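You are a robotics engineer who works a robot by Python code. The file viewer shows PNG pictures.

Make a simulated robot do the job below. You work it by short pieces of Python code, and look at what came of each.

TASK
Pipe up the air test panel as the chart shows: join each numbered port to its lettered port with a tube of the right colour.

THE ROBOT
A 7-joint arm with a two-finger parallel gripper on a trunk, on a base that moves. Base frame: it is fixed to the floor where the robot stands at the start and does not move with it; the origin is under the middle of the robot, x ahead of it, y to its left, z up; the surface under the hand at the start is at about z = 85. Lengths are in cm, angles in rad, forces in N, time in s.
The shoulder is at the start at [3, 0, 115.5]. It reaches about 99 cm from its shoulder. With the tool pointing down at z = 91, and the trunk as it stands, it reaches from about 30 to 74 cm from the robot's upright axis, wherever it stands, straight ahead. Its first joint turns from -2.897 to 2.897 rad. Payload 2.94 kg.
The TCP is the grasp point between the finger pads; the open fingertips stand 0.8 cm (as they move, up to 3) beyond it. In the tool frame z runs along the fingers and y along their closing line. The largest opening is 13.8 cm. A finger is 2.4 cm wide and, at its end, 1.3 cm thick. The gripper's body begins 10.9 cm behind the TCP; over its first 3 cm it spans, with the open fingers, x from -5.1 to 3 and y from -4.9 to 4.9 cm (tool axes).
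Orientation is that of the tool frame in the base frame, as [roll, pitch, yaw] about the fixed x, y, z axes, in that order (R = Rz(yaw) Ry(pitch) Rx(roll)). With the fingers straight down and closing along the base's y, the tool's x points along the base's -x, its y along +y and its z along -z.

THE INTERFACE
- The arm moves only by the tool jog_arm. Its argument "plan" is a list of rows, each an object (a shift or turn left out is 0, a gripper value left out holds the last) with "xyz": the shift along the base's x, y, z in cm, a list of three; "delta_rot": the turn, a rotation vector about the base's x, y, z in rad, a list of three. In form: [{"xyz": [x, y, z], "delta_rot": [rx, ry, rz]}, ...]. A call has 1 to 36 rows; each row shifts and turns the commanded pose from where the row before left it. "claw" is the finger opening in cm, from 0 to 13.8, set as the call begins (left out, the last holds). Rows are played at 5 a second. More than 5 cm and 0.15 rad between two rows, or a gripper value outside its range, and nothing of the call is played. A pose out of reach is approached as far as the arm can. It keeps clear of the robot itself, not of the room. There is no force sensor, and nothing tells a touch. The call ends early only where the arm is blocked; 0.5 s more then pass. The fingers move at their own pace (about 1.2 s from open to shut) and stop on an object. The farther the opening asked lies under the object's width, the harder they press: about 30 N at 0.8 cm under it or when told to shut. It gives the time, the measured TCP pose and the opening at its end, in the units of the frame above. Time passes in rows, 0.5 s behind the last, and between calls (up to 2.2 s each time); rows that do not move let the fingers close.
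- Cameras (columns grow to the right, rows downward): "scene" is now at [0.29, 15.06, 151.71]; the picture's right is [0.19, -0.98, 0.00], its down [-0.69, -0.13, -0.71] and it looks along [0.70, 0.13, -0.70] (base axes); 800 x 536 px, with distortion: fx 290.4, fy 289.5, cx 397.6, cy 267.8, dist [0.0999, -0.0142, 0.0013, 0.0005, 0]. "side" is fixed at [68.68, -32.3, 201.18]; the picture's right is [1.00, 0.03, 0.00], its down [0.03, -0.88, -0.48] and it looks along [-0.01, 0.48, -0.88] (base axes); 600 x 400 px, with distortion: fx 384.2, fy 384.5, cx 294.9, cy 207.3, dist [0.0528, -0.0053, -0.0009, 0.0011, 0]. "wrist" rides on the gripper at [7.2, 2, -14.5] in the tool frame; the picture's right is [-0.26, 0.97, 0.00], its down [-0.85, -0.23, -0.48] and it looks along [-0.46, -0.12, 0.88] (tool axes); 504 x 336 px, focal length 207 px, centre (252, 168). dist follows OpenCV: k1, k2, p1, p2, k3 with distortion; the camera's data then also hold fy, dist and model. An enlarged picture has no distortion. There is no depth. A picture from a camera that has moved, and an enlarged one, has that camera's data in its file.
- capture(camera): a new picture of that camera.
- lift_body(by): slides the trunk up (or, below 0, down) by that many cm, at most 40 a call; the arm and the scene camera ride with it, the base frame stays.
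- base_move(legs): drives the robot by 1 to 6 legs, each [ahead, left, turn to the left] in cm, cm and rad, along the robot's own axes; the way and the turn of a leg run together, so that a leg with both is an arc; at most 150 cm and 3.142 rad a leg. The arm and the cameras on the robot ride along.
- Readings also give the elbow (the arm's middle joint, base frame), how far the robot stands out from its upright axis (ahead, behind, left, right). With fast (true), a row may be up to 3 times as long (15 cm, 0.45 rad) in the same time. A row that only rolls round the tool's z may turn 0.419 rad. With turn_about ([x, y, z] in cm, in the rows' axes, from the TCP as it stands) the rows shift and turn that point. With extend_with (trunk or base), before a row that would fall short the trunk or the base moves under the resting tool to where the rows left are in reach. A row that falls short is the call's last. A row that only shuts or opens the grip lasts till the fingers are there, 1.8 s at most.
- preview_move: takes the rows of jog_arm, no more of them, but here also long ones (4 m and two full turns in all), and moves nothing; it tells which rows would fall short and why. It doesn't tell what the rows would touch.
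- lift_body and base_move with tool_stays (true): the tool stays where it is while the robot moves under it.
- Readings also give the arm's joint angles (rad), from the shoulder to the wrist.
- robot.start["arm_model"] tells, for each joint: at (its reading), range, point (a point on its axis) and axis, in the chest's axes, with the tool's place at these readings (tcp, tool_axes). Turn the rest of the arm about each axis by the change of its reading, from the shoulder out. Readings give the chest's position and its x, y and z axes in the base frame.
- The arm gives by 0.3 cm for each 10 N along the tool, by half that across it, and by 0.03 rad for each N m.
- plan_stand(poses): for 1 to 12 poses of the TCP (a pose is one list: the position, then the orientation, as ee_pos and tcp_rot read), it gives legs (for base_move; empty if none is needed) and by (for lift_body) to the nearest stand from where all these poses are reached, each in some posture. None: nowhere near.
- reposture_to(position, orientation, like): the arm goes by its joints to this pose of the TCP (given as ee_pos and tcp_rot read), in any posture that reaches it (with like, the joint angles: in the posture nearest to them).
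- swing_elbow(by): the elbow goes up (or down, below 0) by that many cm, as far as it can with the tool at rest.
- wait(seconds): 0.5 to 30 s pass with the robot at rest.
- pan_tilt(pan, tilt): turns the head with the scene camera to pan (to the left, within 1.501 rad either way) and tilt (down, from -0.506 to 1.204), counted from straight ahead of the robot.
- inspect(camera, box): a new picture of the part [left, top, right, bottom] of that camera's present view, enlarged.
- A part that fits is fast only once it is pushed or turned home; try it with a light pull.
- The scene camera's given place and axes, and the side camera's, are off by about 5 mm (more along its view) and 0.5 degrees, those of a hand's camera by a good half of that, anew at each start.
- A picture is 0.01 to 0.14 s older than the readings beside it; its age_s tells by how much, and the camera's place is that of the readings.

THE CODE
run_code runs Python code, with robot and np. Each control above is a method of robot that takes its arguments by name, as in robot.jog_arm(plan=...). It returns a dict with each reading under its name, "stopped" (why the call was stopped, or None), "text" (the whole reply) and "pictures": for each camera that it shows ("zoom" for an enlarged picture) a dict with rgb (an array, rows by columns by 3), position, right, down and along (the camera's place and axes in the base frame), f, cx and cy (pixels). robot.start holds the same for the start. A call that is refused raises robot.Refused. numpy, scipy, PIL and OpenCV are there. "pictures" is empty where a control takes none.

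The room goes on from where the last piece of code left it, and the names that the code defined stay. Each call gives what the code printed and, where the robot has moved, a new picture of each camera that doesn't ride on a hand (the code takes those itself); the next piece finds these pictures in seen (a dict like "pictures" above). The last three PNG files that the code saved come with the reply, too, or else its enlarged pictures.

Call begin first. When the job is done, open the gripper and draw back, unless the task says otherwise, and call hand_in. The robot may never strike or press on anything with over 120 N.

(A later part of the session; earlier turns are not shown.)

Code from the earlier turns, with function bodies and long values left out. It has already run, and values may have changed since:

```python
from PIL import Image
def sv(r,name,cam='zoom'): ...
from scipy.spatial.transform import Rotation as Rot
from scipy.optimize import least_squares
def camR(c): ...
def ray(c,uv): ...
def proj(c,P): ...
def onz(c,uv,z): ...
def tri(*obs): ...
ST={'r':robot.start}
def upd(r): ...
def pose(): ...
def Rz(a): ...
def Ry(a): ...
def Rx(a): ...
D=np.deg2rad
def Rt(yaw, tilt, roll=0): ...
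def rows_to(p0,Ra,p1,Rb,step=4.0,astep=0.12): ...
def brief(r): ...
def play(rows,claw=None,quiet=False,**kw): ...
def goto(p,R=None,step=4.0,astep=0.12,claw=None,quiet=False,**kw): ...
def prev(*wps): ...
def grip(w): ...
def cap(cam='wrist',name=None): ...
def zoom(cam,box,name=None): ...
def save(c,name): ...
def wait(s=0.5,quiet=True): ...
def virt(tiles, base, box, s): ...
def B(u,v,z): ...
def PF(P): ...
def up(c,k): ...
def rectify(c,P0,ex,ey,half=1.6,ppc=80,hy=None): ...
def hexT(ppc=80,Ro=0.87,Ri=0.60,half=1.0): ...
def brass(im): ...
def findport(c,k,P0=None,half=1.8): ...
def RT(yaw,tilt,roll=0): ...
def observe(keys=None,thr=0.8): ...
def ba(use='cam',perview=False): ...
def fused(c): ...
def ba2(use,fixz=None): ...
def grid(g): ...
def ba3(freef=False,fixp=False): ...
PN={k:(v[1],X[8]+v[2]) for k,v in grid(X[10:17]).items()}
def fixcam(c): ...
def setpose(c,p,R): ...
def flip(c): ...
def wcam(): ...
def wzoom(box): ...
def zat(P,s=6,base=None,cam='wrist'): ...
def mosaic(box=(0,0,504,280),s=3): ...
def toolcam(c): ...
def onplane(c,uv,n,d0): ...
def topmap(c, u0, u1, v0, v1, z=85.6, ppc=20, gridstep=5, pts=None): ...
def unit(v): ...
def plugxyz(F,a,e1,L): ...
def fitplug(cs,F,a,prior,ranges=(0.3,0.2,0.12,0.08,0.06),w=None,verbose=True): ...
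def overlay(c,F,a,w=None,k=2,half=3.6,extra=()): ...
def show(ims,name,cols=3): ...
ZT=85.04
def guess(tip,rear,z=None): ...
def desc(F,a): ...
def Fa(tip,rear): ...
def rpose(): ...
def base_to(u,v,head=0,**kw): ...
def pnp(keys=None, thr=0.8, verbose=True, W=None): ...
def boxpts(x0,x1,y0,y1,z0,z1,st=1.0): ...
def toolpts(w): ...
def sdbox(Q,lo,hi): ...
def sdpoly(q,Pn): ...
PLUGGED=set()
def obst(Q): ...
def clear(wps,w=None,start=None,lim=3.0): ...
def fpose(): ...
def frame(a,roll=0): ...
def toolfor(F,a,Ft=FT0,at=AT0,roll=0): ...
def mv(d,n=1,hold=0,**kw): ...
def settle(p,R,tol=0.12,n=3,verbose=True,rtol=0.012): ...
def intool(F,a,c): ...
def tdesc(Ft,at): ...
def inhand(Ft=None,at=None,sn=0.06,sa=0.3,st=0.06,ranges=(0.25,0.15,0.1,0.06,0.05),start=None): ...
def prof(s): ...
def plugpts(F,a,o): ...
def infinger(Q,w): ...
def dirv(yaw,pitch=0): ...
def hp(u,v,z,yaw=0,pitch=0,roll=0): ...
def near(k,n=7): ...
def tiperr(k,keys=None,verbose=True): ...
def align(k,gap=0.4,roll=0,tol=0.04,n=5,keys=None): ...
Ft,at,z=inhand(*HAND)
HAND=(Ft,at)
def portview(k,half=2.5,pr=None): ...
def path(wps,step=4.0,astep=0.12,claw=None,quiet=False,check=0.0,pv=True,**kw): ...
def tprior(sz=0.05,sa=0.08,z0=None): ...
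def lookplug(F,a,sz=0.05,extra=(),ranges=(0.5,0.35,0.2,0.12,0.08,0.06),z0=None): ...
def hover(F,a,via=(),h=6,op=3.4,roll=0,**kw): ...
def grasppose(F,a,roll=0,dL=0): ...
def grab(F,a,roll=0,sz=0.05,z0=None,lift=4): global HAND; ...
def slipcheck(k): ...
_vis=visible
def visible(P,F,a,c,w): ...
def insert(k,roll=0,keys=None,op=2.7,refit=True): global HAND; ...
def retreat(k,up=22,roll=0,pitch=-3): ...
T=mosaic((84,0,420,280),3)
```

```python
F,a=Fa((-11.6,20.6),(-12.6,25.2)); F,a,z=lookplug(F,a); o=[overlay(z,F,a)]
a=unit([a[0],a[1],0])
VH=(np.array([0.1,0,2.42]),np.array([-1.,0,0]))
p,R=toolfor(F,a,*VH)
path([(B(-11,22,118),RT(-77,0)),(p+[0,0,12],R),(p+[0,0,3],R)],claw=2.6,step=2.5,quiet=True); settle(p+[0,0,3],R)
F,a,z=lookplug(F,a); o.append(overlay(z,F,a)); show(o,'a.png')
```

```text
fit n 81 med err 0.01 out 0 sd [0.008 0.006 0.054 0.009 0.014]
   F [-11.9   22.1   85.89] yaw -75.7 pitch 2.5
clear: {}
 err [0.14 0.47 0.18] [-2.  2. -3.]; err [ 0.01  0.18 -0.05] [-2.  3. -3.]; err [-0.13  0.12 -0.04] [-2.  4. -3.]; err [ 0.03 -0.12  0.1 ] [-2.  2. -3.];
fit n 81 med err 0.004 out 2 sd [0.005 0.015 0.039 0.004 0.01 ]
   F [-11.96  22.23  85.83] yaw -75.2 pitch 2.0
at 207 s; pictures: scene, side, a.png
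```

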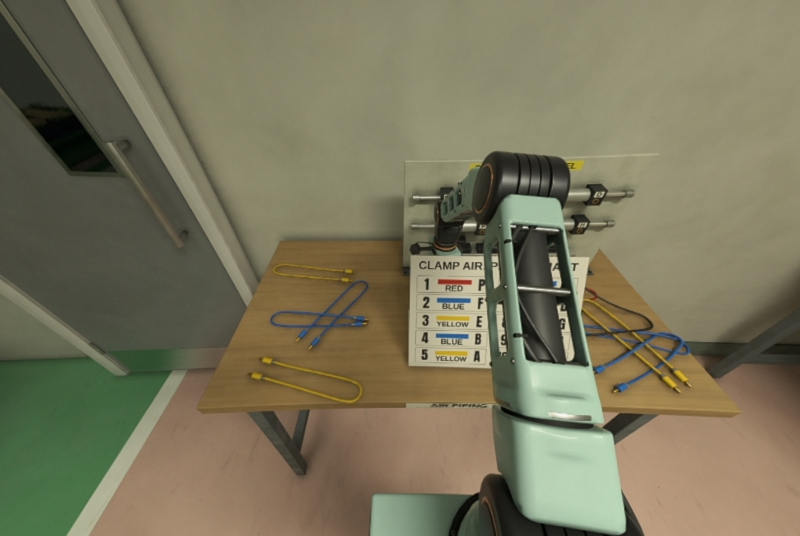

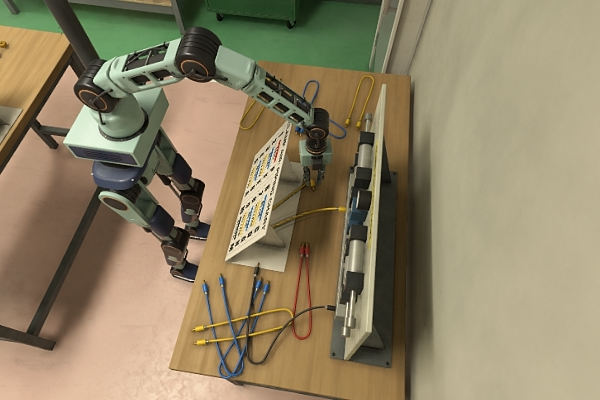

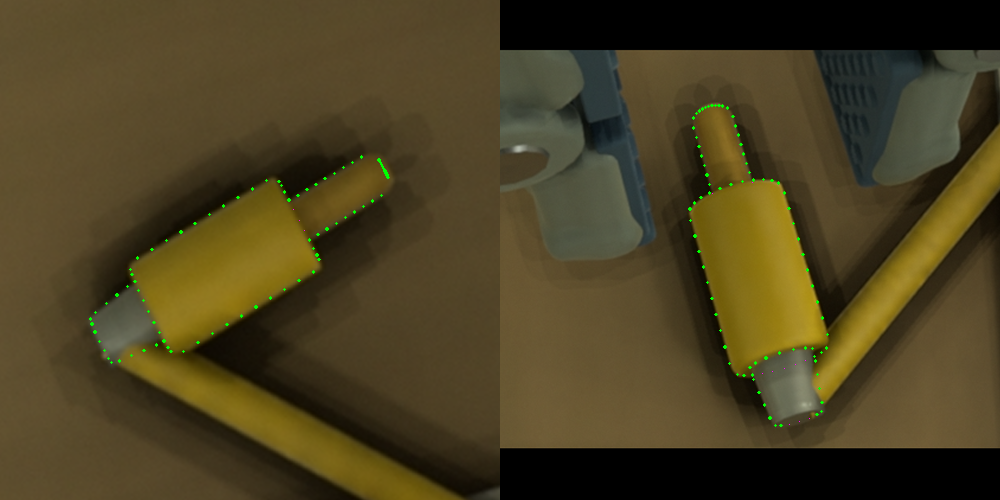

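```python
a=unit([a[0],a[1],0]); F[2]=ZT+0.72; p,R=toolfor(F,a,*VH)
path([(p+[0,0,0.1],R)],step=1,quiet=True,check=None); settle(p,R); r=grip(0); HAND=VH
mv((0,0,2),2,1); o=[zat(F,4)['rgb']]
wps=[hp(-8.5,22.5,88,-45),hp(-6.5,24,88,0),hp(-6.5,27,88,45),hp(-7.5,28.5,88,80),hp(-8,28.5,86,80)]
path(wps,step=1.5,astep=0.08); o.append(zat(B(-8,28,86),4)['rgb'])
settle(*hp(-8,28.5,85.85,80)); grip(2.6); mv((0,0,5),3,1); o.append(zat(B(-8,28,86),4)['rgb']); show(o,'a.png')
```

```text
err [-0.01 -0.12 -0.22] [-2.  2.  6.]; err [-0.   -0.13 -0.22] [-6. -0.  5.]; err [ 0.04 -0.12 -0.27] [-4. -1. -2.]; err [ 0.02 -0.02 -0.07] [-10.  -5.   2.];
t 211.8 p [71.92, 39.09, 88.01] rot [3.14, -0.003, 1.704] g 1.35 q [0.079, 1.058, 0.129, 1.304, -0.154, 0.791, 1.4] el [44.57, 40.53, 137.5]  
clear: {'tip-table': (0.38, 4), 'wrist-panel': (0.09, 2), 'body-panel': (0.75, 2)}
t 221.0 p [76.78, 45.31, 88.47] rot [-3.136, 0.002, -1.864] g 1.35 q [0.19, 1.243, 0.618, 1.065, -0.698, 1.019, -0.963] el [46.17, 37.62, 131.7]  
 err [ 0.06 -0.08 -0.08] [-1.  6. -3.]; err [-0.    0.08  0.15] [-1.  6. -4.]; err [-0.07  0.02  0.12] [-1.  6. -4.]; err [-0.03 -0.04  0.03] [-1.  6. -4.];
t 223.3 p [76.89, 45.29, 88.28] rot [-3.136, 0.002, -1.864] g 2.63 q [0.188, 1.244, 0.618, 1.061, -0.698, 1.021, -0.965] el [46.16, 37.77, 131.58]
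at 225 s; pictures: scene, side, a.png
```

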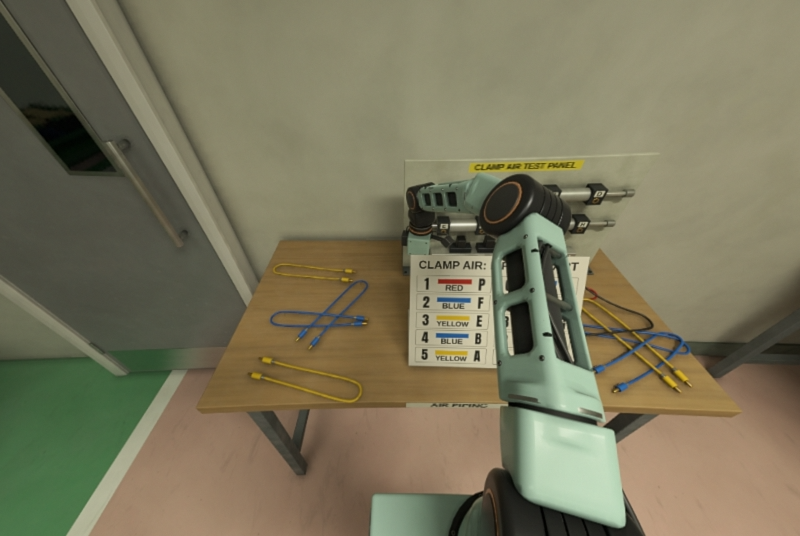

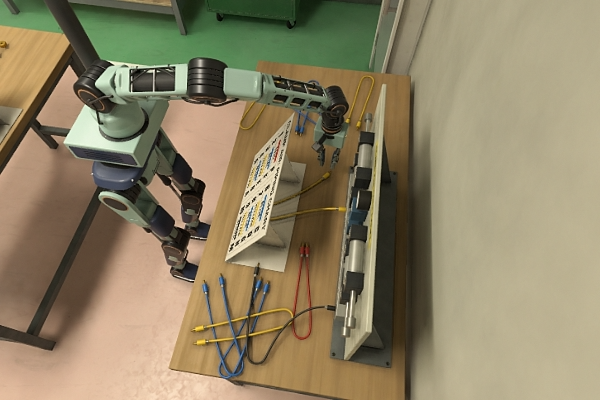

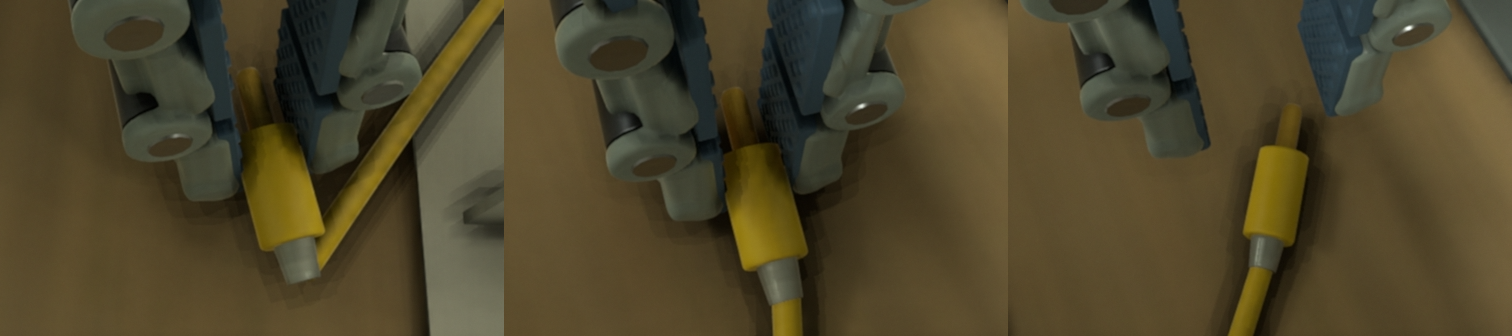

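```python
W=zat(B(-8,28,86),4); t=onz(W,(1293-1008,105),85.74); r_=onz(W,(1262-1008,268),85.74)
def Fab(t,r): a=unit(t-r); return (t+r)/2+a*0.9,a
F,a=Fab(t,r_); F,a,z=lookplug(F,a)
p,R=toolfor(F,a); path([(p+[0,0,5],R)],claw=3.2,step=1.5,astep=0.07,quiet=True); wait(0.5); F,a,z=lookplug(F,a)
print(clear([grasppose(F,a)])); grab(F,a)
```

```text
fit n 81 med err 0.004 out 0 sd [0.009 0.011 0.041 0.004 0.011]
   F [-7.22 28.17 85.82] yaw 53.8 pitch 1.7
clear: {'cam-chart': (0.95, 0)}
fit n 79 med err 0.006 out 4 sd [0.026 0.022 0.041 0.003 0.007]
   F [-7.27 28.22 85.76] yaw 53.8 pitch 0.4
clear: {'body-chart': (2.98, 0), 'cam-chart': (0.73, 0), 'wrist-chart': (0.61, 0), 'tip-table': (0.12, 0), 'fing2-table': (2.3, 0)}
0.12
fit n 77 med err 0.005 out 2 sd [0.029 0.025 0.04  0.003 0.007]
   F [-7.27 28.16 85.75] yaw 53.9 pitch 0.2
fit n 77 med err 0.006 out 2 sd [0.033 0.027 0.039 0.003 0.007]
   F [-7.36 28.2  85.73] yaw 53.8 pitch -0.0
   before closing Ft [-1.24  0.07  3.26] tilt 20.0 yaw 0.0
   grip 1.4
fit n 51 med err 0.007 out 2 sd [0.035 0.011 0.066 0.007 0.007]
Ft [-1.36  0.    3.36] tilt 18.8 yaw -0.1 tip [-2.69  0.    3.81]
at 234 s; pictures: scene, side, a.png
```

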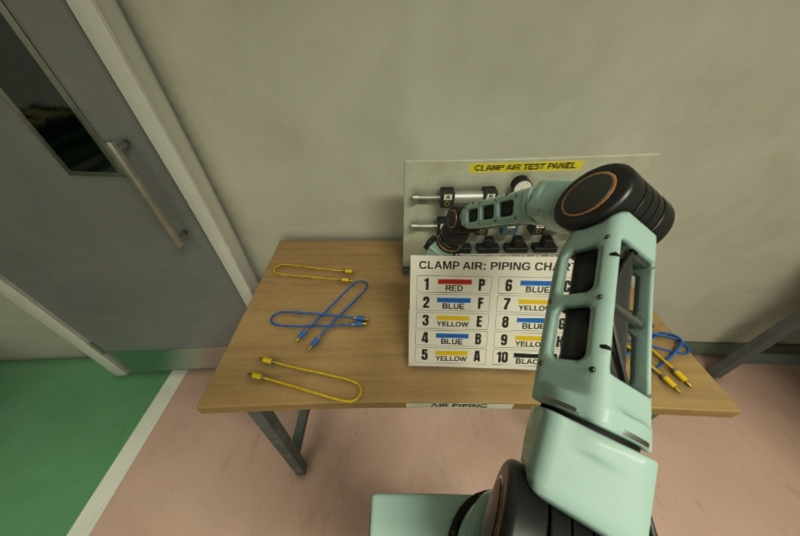

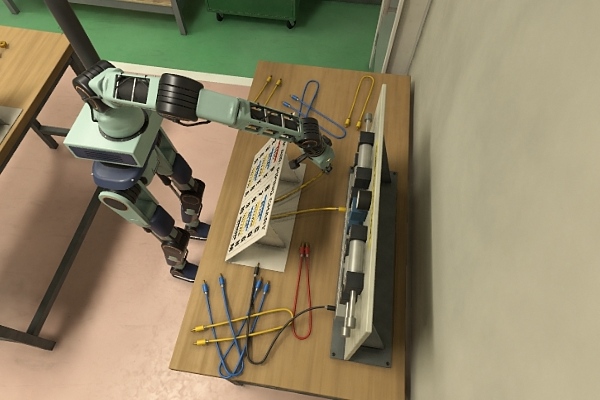

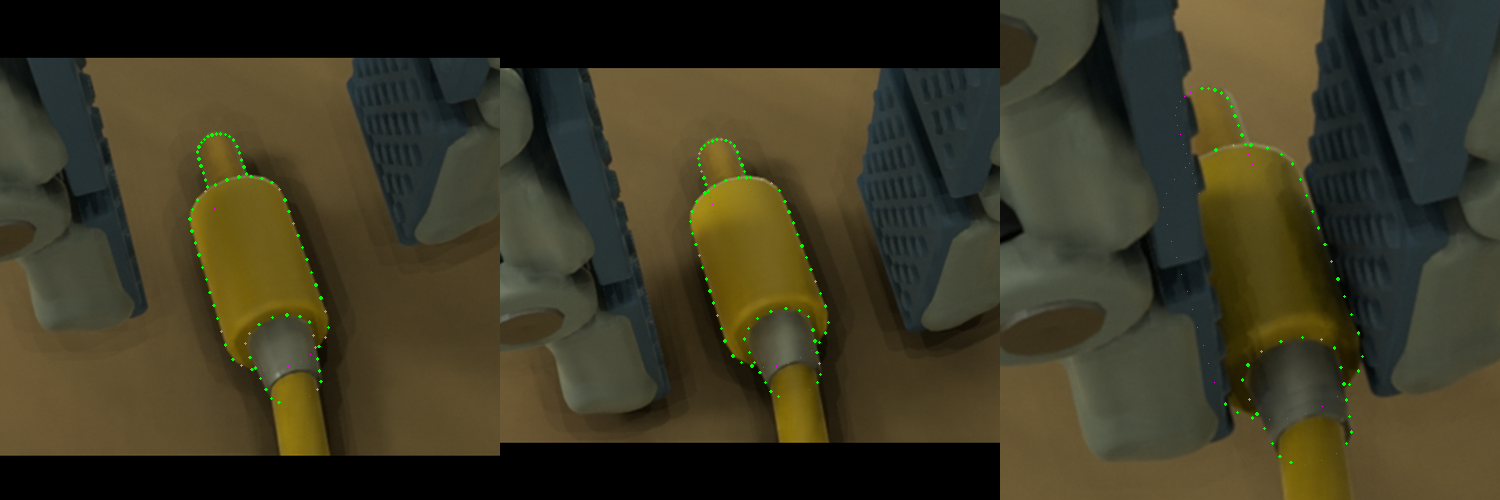

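```python
path([hp(-5.5,27,93,54),hp(-5,25,104,54),hp(-2.6,20.5,104.1,0)],step=1.5,astep=0.07)
insert('E',keys=['E','F','P','G','1','2','4','5','6','B'])
retreat('E',14)
path([(B(-12,14,126),RT(0,10))],claw=13.8,quiet=True); wait(0.5)
save(mosaic((84,0,420,224),3),'b.png')
```

```text
clear: {'cam-chart': (1.03, 1)}
t 239.8 p [78.91, 36.5, 106.88] rot [3.139, 0.332, 3.016] g 1.4 q [0.288, 0.766, 0.419, 1.368, -0.407, 0.75, 0.225] el [37.79, 37.33, 146.29]  
fit n 51 med err 0.012 out 1 sd [0.035 0.012 0.065 0.007 0.008]
Ft [-1.41 -0.01  3.37] tilt 17.1 yaw -0.2 tip [-2.74 -0.01  3.78]
  tip-port uvz [-0.923 -0.364  0.112] yaw -0.3 pitch 1.9 n 8
  tip-port uvz [-0.46   0.101 -0.072] yaw 0.3 pitch -0.0 n 7
  tip-port uvz [-0.436 -0.045 -0.018] yaw 0.2 pitch -0.0 n 7
  tip-port uvz [-0.383  0.008 -0.041] yaw 0.2 pitch -0.0 n 7
  tip-port uvz [-0.367  0.015 -0.064] yaw 0.2 pitch -0.0 n 7
  tip-port uvz [-0.469  0.01   0.049] yaw 0.2 pitch 0.0 n 7
pnp ['F', 'P', 'G', '2', '4', '5', '6'] d(uvz) [-0.018  0.033 -0.022] mrad [-0.7 -0.4  0.6] rms 0.23
  tip-port uvz [-0.469  0.01   0.049] yaw 0.2 pitch 0.0 n 7
  tip-port uvz [0.216 0.018 0.083] yaw 0.2 pitch -0.1 n 7
   lag 0.08 slip 0.04
  tip-port uvz [0.664 0.016 0.077] yaw 0.2 pitch -0.3 n 7
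   lag 0.24 slip 0.04
  tip-port uvz [0.885 0.022 0.074] yaw 0.3 pitch -0.8 n 7
   lag 0.52 slip 0.04
  tip-port uvz [1.305 0.014 0.023] yaw 0.3 pitch -0.8 n 7
   lag 0.44 slip 0.05
  tip-port uvz [1.413 0.011 0.008] yaw 0.3 pitch -0.7 n 6
   lag 0.54 slip 0.07
  tip-port uvz [1.429 0.012 0.005] yaw 0.2 pitch 0.0 n 6
   pull test: moved 0.02
PLUGGED ['10', '3', 'E']
clear: {'tip-panel': (1.49, 0)}
clear: {}
at 253 s; pictures: scene, side, a.png, b.png
```

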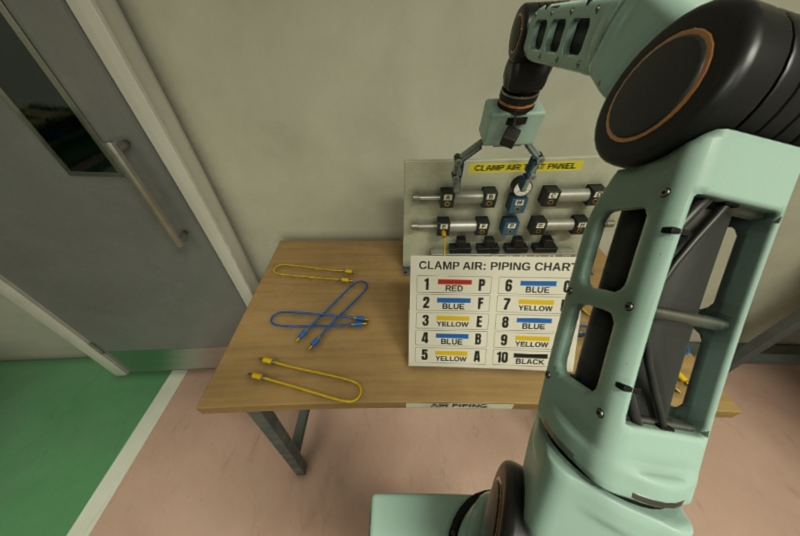

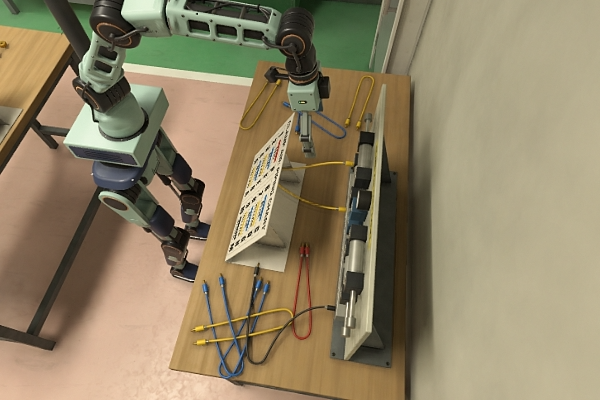

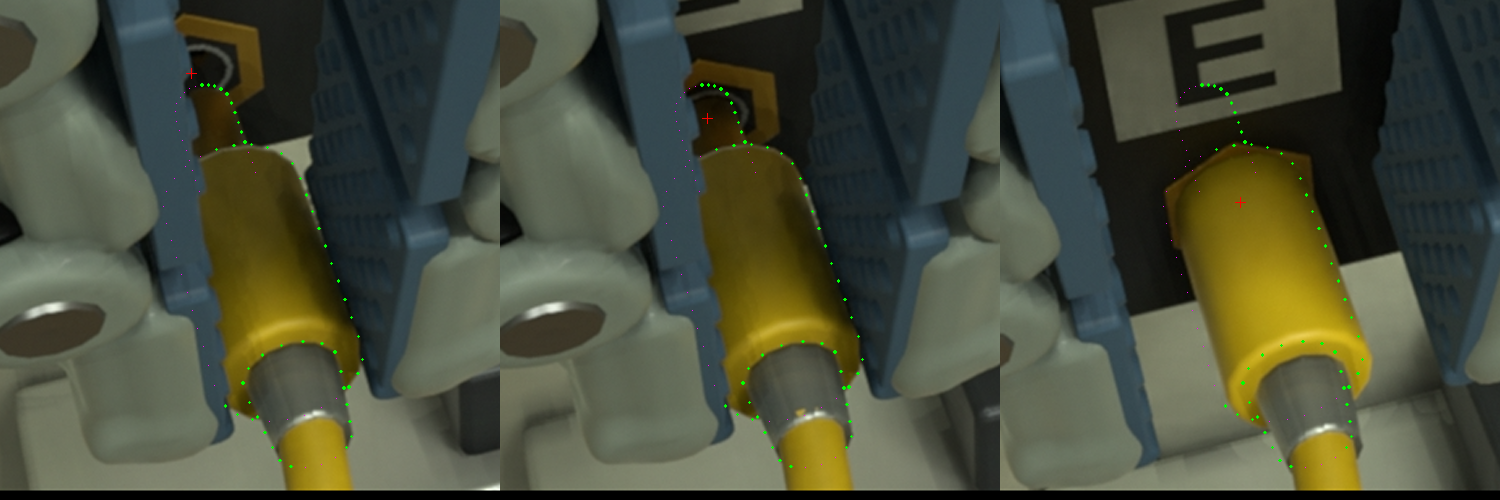

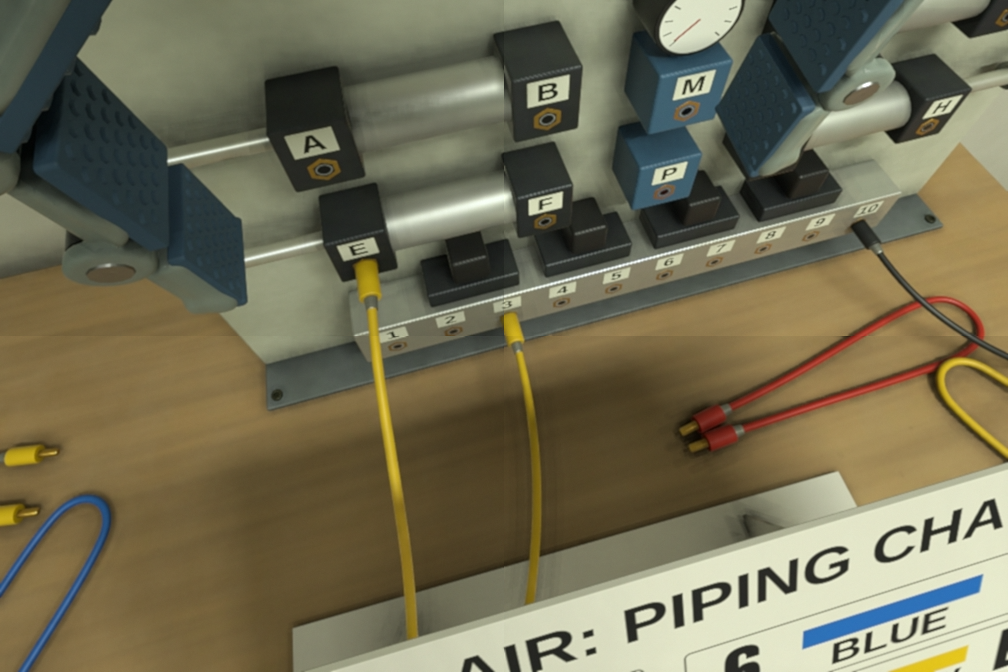

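```python
path([(B(-14,14,131),RT(0,10))],quiet=True)
base_to(-75,-6)
path([(B(-12,-14,124),RT(45,0)),(B(-10.2,-17,112),RT(90,0)),(B(-10.2,-17,97),RT(90,0))],claw=0,step=3,quiet=True); wait(0.5)
T=mosaic((84,0,420,280),3); topmap(T,-20,0,-32,4,z=85.35,ppc=25,gridstep=2).save('a.png'); brief(ST['r'])
```

```text
clear: {}
t 257.1 p [65.8, 4.17, 131.11] rot [3.141, 0.177, 3.023] g 13.78 q [0.438, 0.496, 0.506, 1.075, -0.23, 1.445, -0.007] el [26.9, 10.03, 152.73]  
base at [-74.893  -5.841] -0.36301116991481663
clear: {}
t 261.9 p [68.84, 0.03, 97.05] rot [3.14, 0.003, -1.695] g 0.0 q [0.499, 1.049, 0.609, 1.182, -0.592, 1.084, -1.433] el [36.63, 1.54, 138.1]
at 262 s; pictures: scene, side, a.png
```

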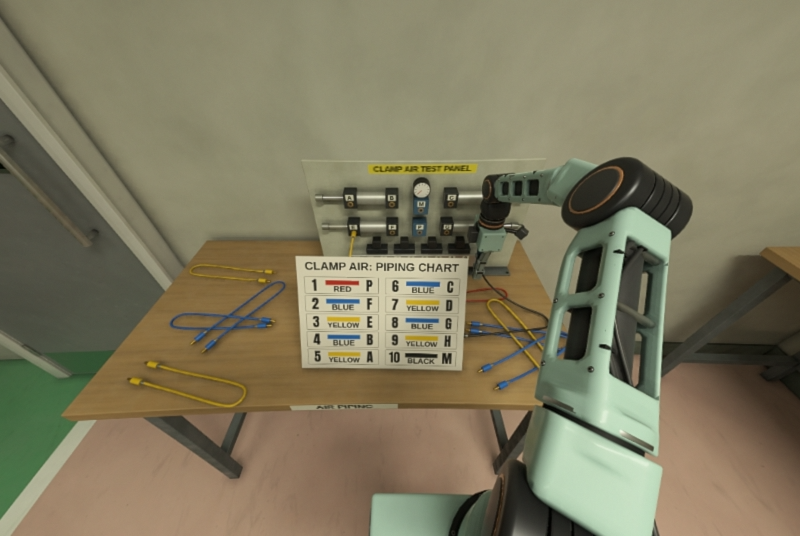

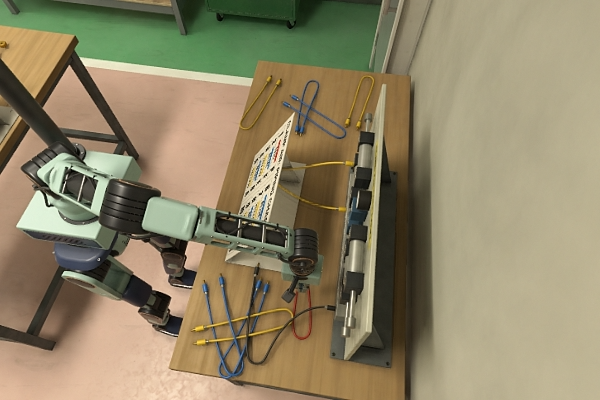

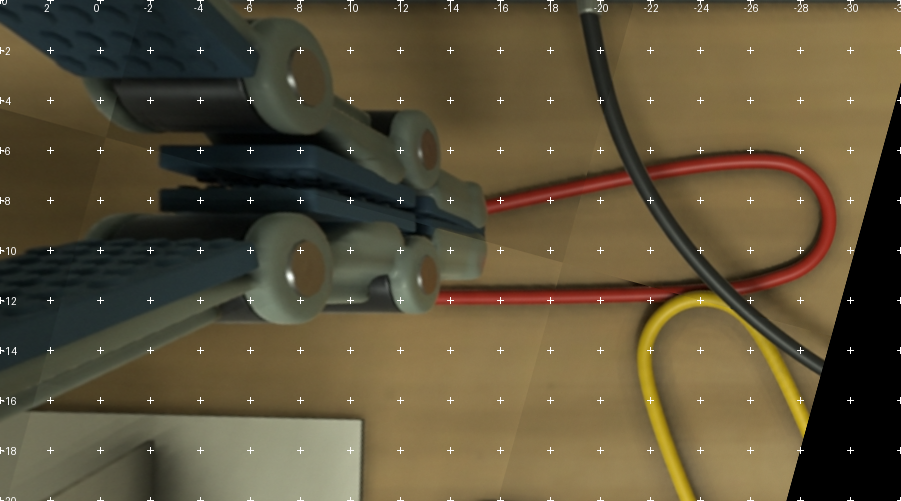

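```python
R=RT(90,0)
path([(B(-9.92,-16.8,90),R)],step=2,quiet=True); settle(B(-9.92,-16.8,90),R)
path([(B(-9.92,-16.8,88.2),R)],step=0.8,quiet=True,check=None); settle(B(-9.92,-16.8,88.2),R,n=1)
path([(B(-9.6,-9,88.2),R)],step=1,quiet=True,check=None); grip(1.3); wait(0.5); grip(0.5)
path([(B(-9.6,-9,98),R)],step=2,quiet=True,check=None); grip(6); 
T=mosaic((84,0,420,280),3); topmap(T,-20,0,-26,10,z=85.7,ppc=25,gridstep=2).save('a.png')
```

```text
clear: {'tip-table': (1.96, 0)}
 err [-0.27 -0.29 -0.04] [-4. -1.  2.]; err [ 0.09 -0.    0.04] [ 5. -2.  2.];
 err [-0.17 -0.18  0.12] [ 0.  2. -2.]; err [ 0.05  0.06 -0.15] [ 0.  2. -3.];
t 268.1 p [70.6, 8.15, 88.24] rot [-3.137, 0.0, -1.692] g 1.3 q [0.342, 1.18, 0.557, 1.185, -0.648, 0.942, -1.272] el [40.6, 5.02, 133.84]  
t 269.2 p [70.57, 8.16, 88.19] rot [-3.134, 0.001, -1.691] g 0.42 q [0.344, 1.18, 0.557, 1.189, -0.648, 0.939, -1.272] el [40.53, 4.92, 134.05]  
t 271.8 p [70.67, 8.24, 98.0] rot [3.14, 0.001, -1.703] g 5.95 q [0.377, 1.033, 0.628, 1.197, -0.602, 1.096, -1.285] el [38.39, 5.26, 138.87]
at 272 s; pictures: scene, side, a.png
```

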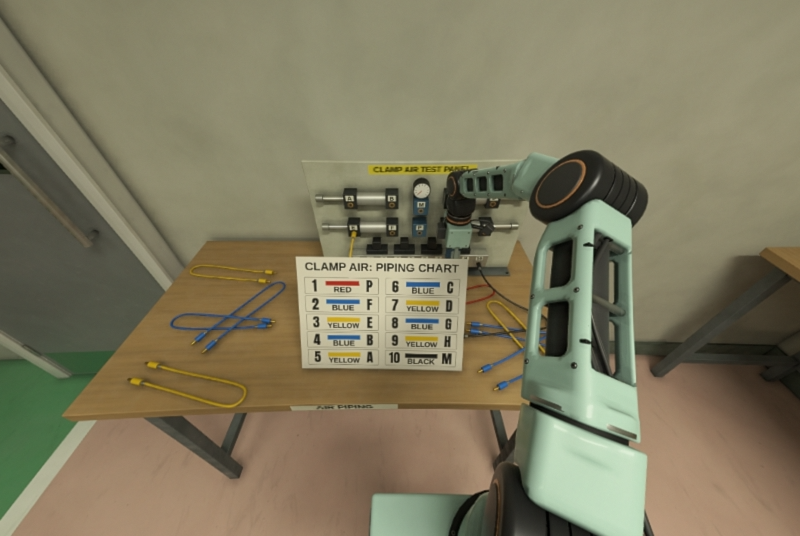

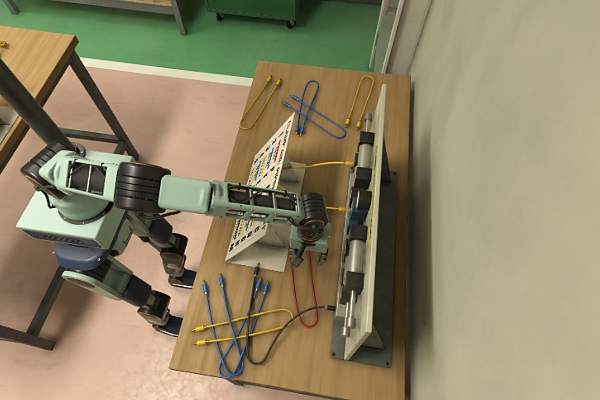

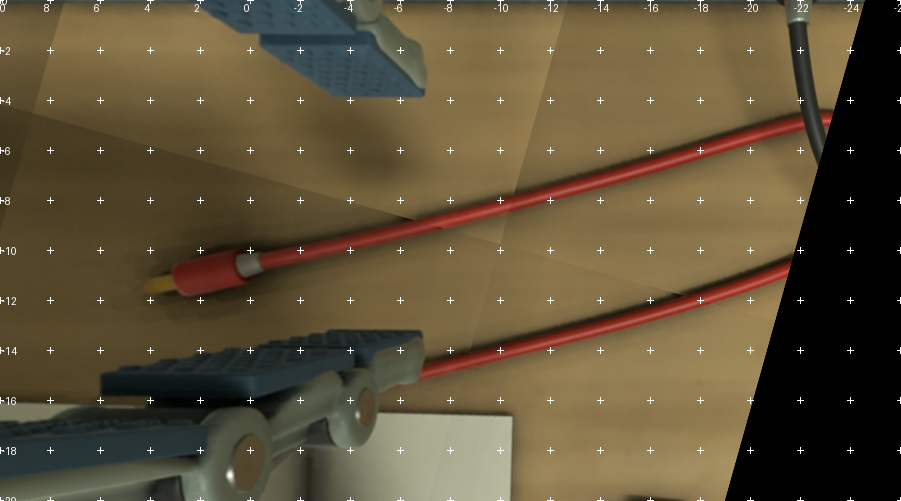

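```python
F,a=Fa((-11.45,4.2),(-10.5,-0.4)); F,a,z=lookplug(F,a)
p,R=toolfor(F,a); path([(p+[0,0,6],R)],claw=3.2,step=2,astep=0.07,quiet=True); wait(0.5); F,a,z=lookplug(F,a)
clear([grasppose(F,a)]); grab(F,a)
path([hp(-10,2,102,95,0),hp(-9,0,116,85,15),hp(-8,-1,128,50,30),hp(-8,-1,140,10,40)],step=2,astep=0.07); wait(0.5)
save(zoom('side',[240,140,400,340]),'b.png')
```

```text
fit n 79 med err 0.008 out 1 sd [0.007 0.031 0.044 0.005 0.006]
   F [-11.17   2.62  85.77] yaw 103.1 pitch 0.6
clear: {}
fit n 79 med err 0.008 out 2 sd [0.006 0.032 0.041 0.004 0.006]
   F [-11.13   2.64  85.76] yaw 102.9 pitch 0.4
clear: {'wrist-panel': (2.11, 0), 'tip-table': (0.12, 0), 'fing2-table': (2.3, 0)}
fit n 77 med err 0.006 out 3 sd [0.006 0.039 0.041 0.004 0.006]
   F [-11.24   2.55  85.73] yaw 103.0 pitch -0.0
fit n 77 med err 0.007 out 1 sd [0.006 0.042 0.039 0.004 0.006]
   F [-11.19   2.62  85.72] yaw 103.0 pitch 0.0
   before closing Ft [-1.41 -0.02  3.43] tilt 20.0 yaw 0.4
   grip 1.36
fit n 50 med err 0.008 out 2 sd [0.036 0.011 0.066 0.007 0.008]
Ft [-1.44  0.02  3.49] tilt 19.2 yaw 0.4 tip [-2.76  0.03  3.95]
clear: {}
t 285.9 p [69.55, 15.75, 140.44] rot [3.139, 1.032, -3.099] g 1.36 q [1.47, -0.166, 1.346, 1.817, 0.866, 0.457, -0.824] el [12.54, 24.2, 158.21]
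at 287 s; pictures: scene, side, a.png, b.png
```

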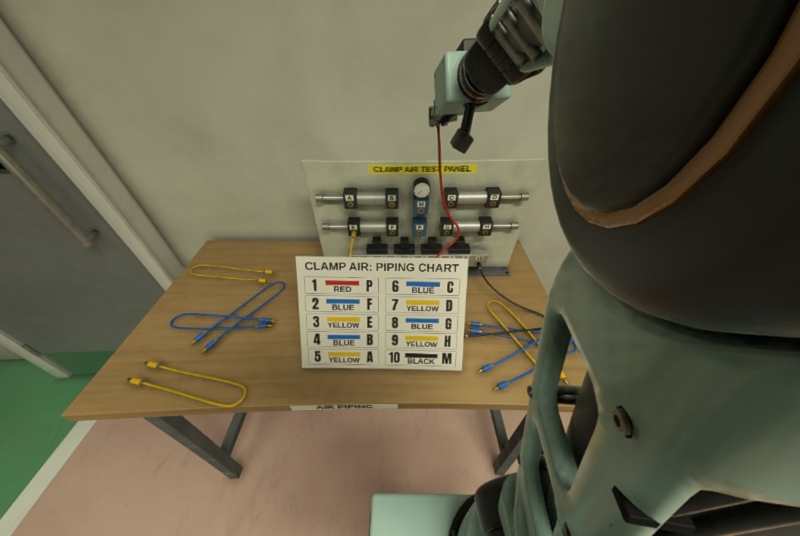

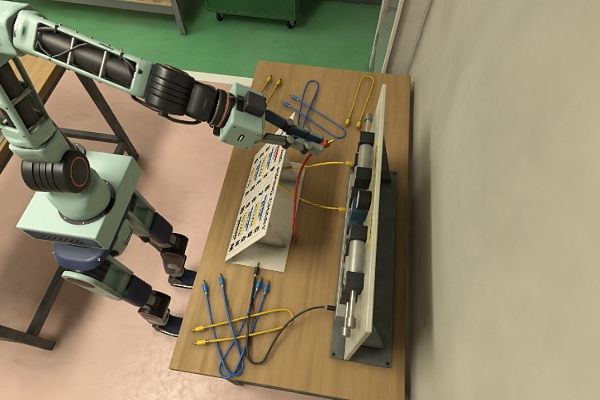

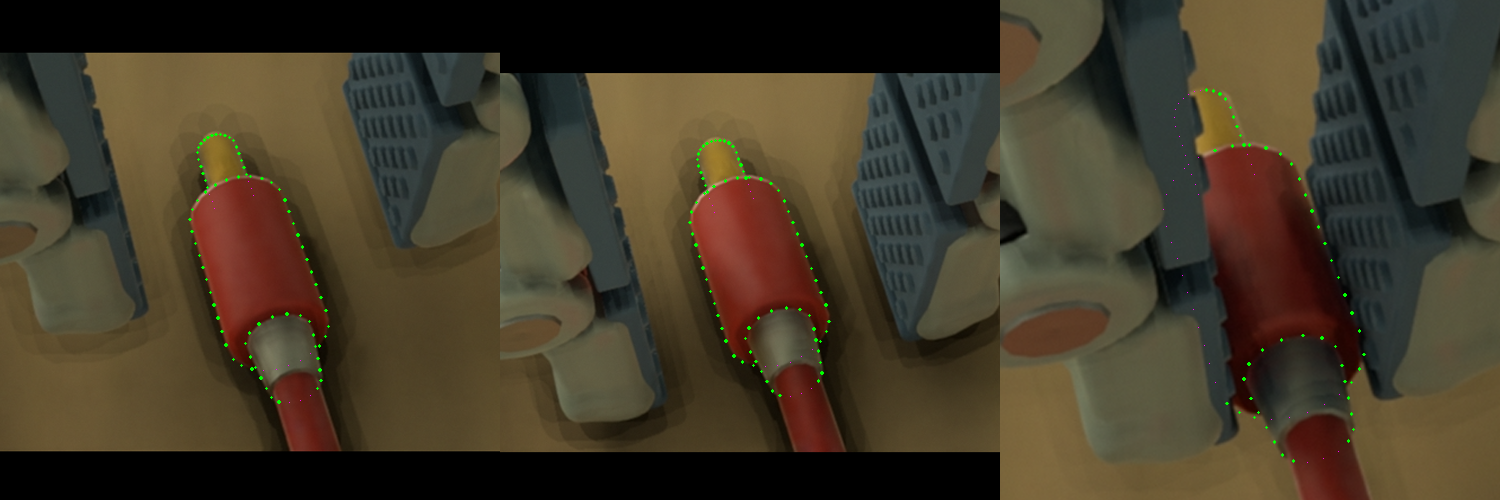

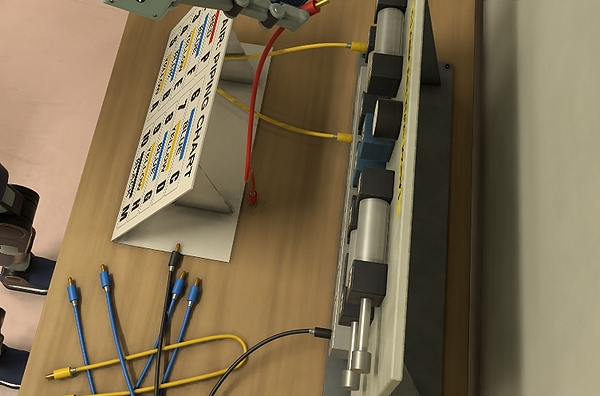

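```python
path([hp(-6,-1,156,0,40)],step=2.5,astep=0.07)
base_to(-75,34); wait(1)
path([hp(0,38,146,0,35),hp(1,38,140,0,30)],step=2,astep=0.07); wait(1.5)
S=zoom('scene',[280,120,520,380]); Dd=zoom('side',[270,50,410,220]); show([S['rgb'],Dd['rgb']],'a.png')
```

```text
clear: {}
t 288.8 p [71.36, 16.09, 156.34] rot [3.122, 1.031, 2.994] g 1.36 q [1.871, -0.374, 1.506, 1.244, 0.661, 0.897, -0.283] el [17.79, 29.16, 156.19]  
t 293.1 p [76.23, 56.41, 156.5] rot [3.126, 1.031, 2.995] g 1.36 q [1.871, -0.372, 1.506, 1.246, 0.661, 0.895, -0.288] el [22.72, 69.96, 155.91]  
base at [-74.82   35.208] -0.6863621707086782
clear: {}
t 296.8 p [83.23, 53.87, 141.29] rot [3.133, 0.861, 3.007] g 1.36 q [2.292, -0.543, 1.868, 1.292, 0.859, 0.86, -0.445] el [30.99, 70.07, 152.84]
at 299 s; pictures: scene, side, a.png
```

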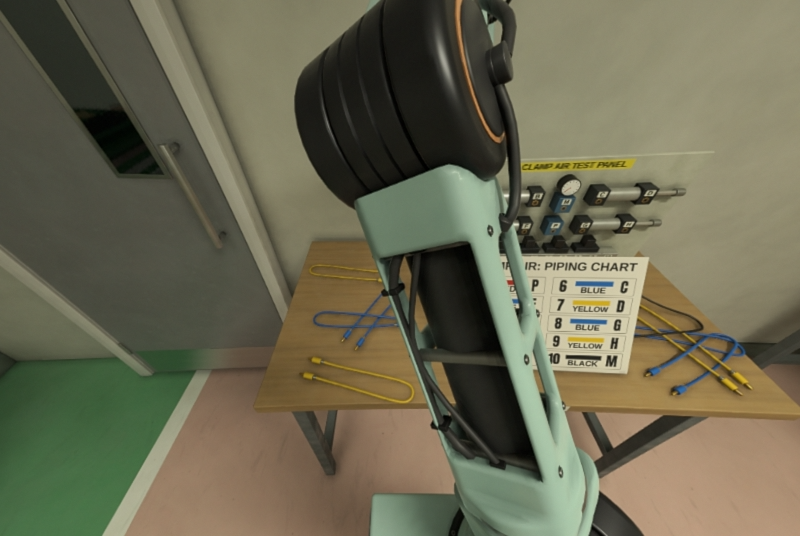

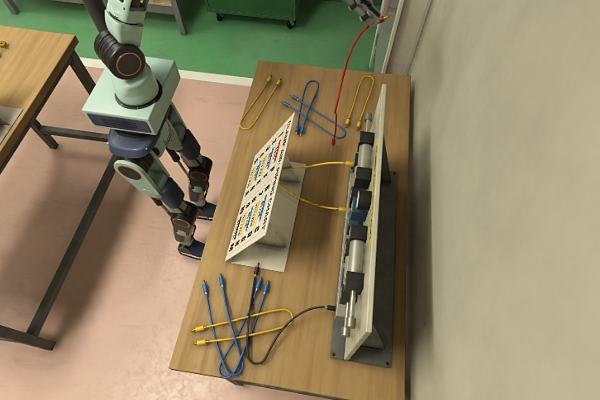

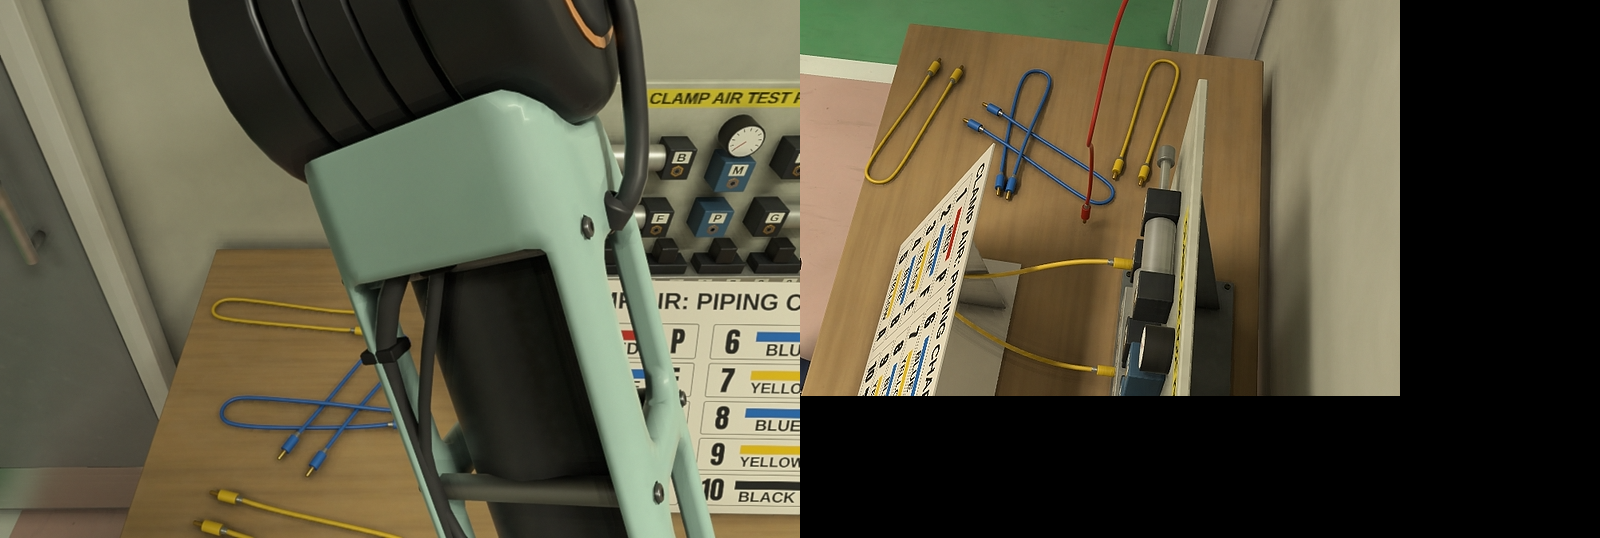

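```python
def repost(p=None,R=None,like=(0,0.4,0,1.2,0,1.0,0)):
    if p is None: p,R=pose()
    r=upd(robot.reposture_to(position=[float(x) for x in p],orientation=[float(x) for x in Rot.from_matrix(R).as_euler('xyz')],like=list(like))); brief(r); return r
path([hp(-10,48,156,0,25)],step=2,astep=0.07)
repost(like=(-0.2,0.3,0,1.0,0,1.4,0.2)); wait(2); print(ST['r']['text'])
Ft,at,z=inhand(*ST['prior'],start=HAND); Image.fromarray(overlay(z,Ft,at)).save('a.png')
```

```text
clear: {}
t 301.5 p [73.6, 65.22, 157.41] rot [3.139, 0.77, 3.007] g 1.36 q [2.15, -0.499, 1.676, 0.784, 0.67, 1.429, -0.047] el [28.59, 71.03, 154.19]  
Traceback (most recent call last):
  File "code55", line 5, in <module>
    repost(like=(-0.2,0.3,0,1.0,0,1.4,0.2)); wait(2); print(ST['r']['text'])
    ~~~~~~^^^^^^^^^^^^^^^^^^^^^^^^^^^^^^^^^
  File "code55", line 3, in repost
    r=upd(robot.reposture_to(position=[float(x) for x in p],orientation=[float(x) for x in Rot.from_matrix(R).as_euler('xyz')],like=list(like))); brief(r); return r
          ~~~~~~~~~~~~~~~~~~^^^^^^^^^^^^^^^^^^^^^^^^^^^^^^^^^^^^^^^^^^^^^^^^^^^^^^^^^^^^^^^^^^^^^^^^^^^^^^^^^^^^^^^^^^^^^^^^^^^^^^^^^^^^^^^^^^^
Refused: it found no way there; nothing moved
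at 302 s; pictures: scene, side
```

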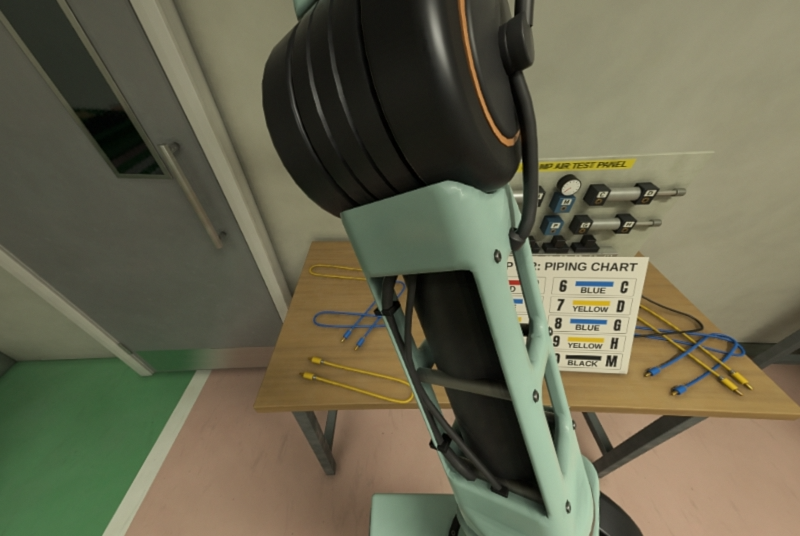

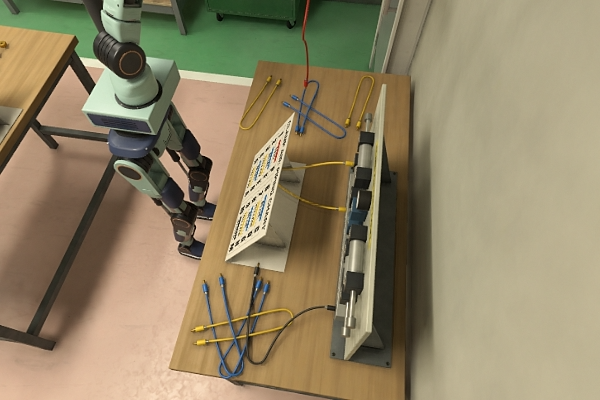

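```python
AM=robot.start['arm_model']
def fk(q,chest=None):
    cp,ax=chest or (ST['r']['chest position'],ST['r']['chest axes']); R=np.array(ax).T; t=np.array(cp,float); pts=[]
    for i in range(7):
        o=np.array(AM['point'][i]); pts.append(t+R@o); Ri=Rot.from_rotvec(unit(AM['axis'][i])*(q[i]-AM['at'][i])).as_matrix()
        t=t+R@(o-Ri@o); R=R@Ri
    return t+R@np.array(AM['tcp']),R@np.array(AM['tool_axes']).T,pts
def ik(p,R,q0,wq=None,chest=None):
    q0=np.array(q0,float); lo,hi=np.array(AM['range']).T; wq=np.array([0,0,1,0,0,0,0.]) if wq is None else wq
    def res(q):
        pp,RR,_=fk(q,chest); return np.r_[pp-p,20*Rot.from_matrix(RR@R.T).as_rotvec(),0.3*wq*(q-q0),0.01*(q-q0)]
    s=least_squares(res,np.clip(q0,lo+1e-3,hi-1e-3),bounds=(lo,hi)); return s.x,np.linalg.norm(s.fun[:6])
q=np.array(ST['r']['joint angles']); print(fk(q)[0],pose()[0])
for u,v,z,pi in [(-10,48,156,25),(-20,44,156,30),(-26,42,152,30),(-30,42,148,20)]:
    p,R=hp(u,v,z,0,pi); qa,ea=ik(p,R,q,np.array([1,0,0,0,0,0,0.])); qb,eb=ik(p,R,[-0.2,0.3,0,1,0,1.3,0.2])
    tr=np.array([fk(qa+(qb-qa)*t)[0] for t in np.linspace(0,1,11)])
    print((u,v,z),qa.round(2),round(ea,2),qb.round(2),round(eb,2),'dev',np.linalg.norm(tr-p,axis=1).max().round(1),'sink',(p[2]-tr[:,2].min()).round(1))
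Image.new('RGB',(8,8)).save('a.png')
```

```text
[ 73.725  65.118 157.219] [ 73.6   65.22 157.41]
(-10, 48, 156) [ 2.16 -0.53  1.6   0.77  0.76  1.46 -0.07] 0.0 [-0.33  0.27 -0.    0.77 -0.23  1.36  0.28] 0.0 dev 23.4 sink 0.0
(-20, 44, 156) [ 2.15 -1.    0.51  1.34  1.66  1.93 -0.54] 0.0 [-0.32 -0.15  0.    1.34 -0.26  1.13  0.33] 0.0 dev 19.1 sink -0.0
(-26, 42, 152) [ 2.07 -1.09  0.41  1.64  1.57  2.01 -0.74] 0.0 [-0.32 -0.37  0.    1.64 -0.27  1.05  0.35] 0.0 dev 14.9 sink -0.0
(-30, 42, 148) [ 1.94 -1.04  0.46  1.65  1.32  2.01 -0.79] 0.0 [-0.32 -0.38  0.    1.65 -0.21  1.22  0.33] 0.0 dev 12.9 sink 0.0
at 302 s; pictures: a.png
```

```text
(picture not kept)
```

```python
path([hp(-24,46,155,0,28)],step=2,astep=0.07)
repost(like=(-0.32,-0.25,0,1.45,-0.26,1.1,0.33)); wait(2)
path([hp(-5,42,150,0,28),hp(1,38,140,0,30)],step=2,astep=0.07); wait(2)
S=zoom('scene',[280,120,520,380]); Dd=zoom('side',[270,50,410,220]); show([S['rgb'],Dd['rgb']],'a.png')
```

```text
clear: {}
t 306.8 p [59.98, 64.87, 156.27] rot [3.133, 0.823, 3.007] g 1.36 q [1.374, -0.642, 0.782, 1.403, 0.827, 1.382, -0.328] el [15.58, 79.68, 153.01]  
Traceback (most recent call last):
  File "code57", line 2, in <module>
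    repost(like=(-0.32,-0.25,0,1.45,-0.26,1.1,0.33)); wait(2)
    ~~~~~~^^^^^^^^^^^^^^^^^^^^^^^^^^^^^^^^^^^^^^^^^^
  File "code55", line 3, in repost
    r=upd(robot.reposture_to(position=[float(x) for x in p],orientation=[float(x) for x in Rot.from_matrix(R).as_euler('xyz')],like=list(like))); brief(r); return r
          ~~~~~~~~~~~~~~~~~~^^^^^^^^^^^^^^^^^^^^^^^^^^^^^^^^^^^^^^^^^^^^^^^^^^^^^^^^^^^^^^^^^^^^^^^^^^^^^^^^^^^^^^^^^^^^^^^^^^^^^^^^^^^^^^^^^^^
Refused: it found no way there; nothing moved
at 307 s; pictures: scene, side
```

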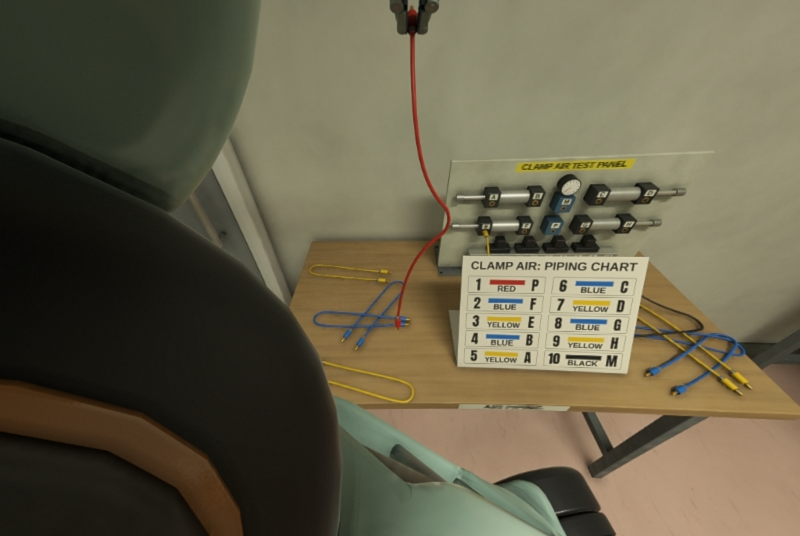

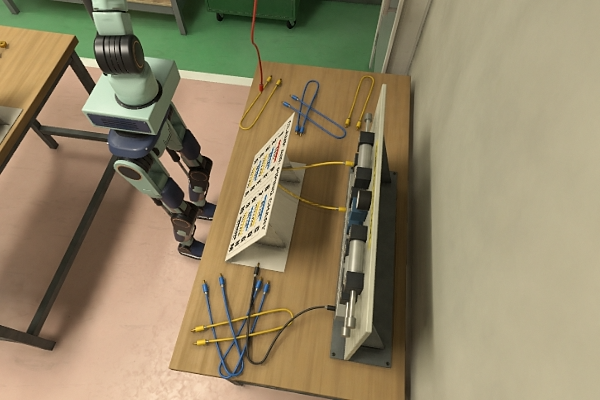

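```python
path([hp(-13,46,155,0,28)],step=2,astep=0.07)
r=upd(robot.swing_elbow(by=10)); brief(r); print(r['text'][:300])
p,R=pose(); qb,eb=ik(p,R,[-0.2,0.3,0,1,0,1.3,0.2]); print(qb)
try: repost(like=[float(x) for x in qb])
except Exception as e: print(e)
Image.new('RGB',(8,8)).save('a.png')
```

```text
clear: {}
t 311.1 p [70.11, 63.85, 156.49] rot [3.131, 0.823, 3.005] g 1.36 q [1.803, -0.548, 1.232, 1.117, 0.827, 1.326, -0.232] el [23.58, 75.34, 154.05]  
t 312.4 p [70.2, 63.75, 156.43] rot [3.133, 0.823, 3.007] g 1.36 q [1.705, -0.241, 1.66, 1.114, 0.22, 1.169, 0.061] el [19.74, 67.55, 157.55]  
time_s: 312.4
ee_pos: [70.2, 63.75, 156.43]
tcp_rot: [3.133, 0.823, 3.007]
grip_width: 1.36
joint angles: [1.705, -0.241, 1.66, 1.114, 0.22, 1.169, 0.061]
elbow: [19.74, 67.55, 157.55]
out of reach, approached as far as the arm can: row 1
trunk travel left (down, up): [-44.7, 0.7]
robot x, y, headin
[-0.309  0.068  0.     1.108 -0.235  1.175  0.305]
it found no way there; nothing moved
at 313 s; pictures: scene, side, a.png
```

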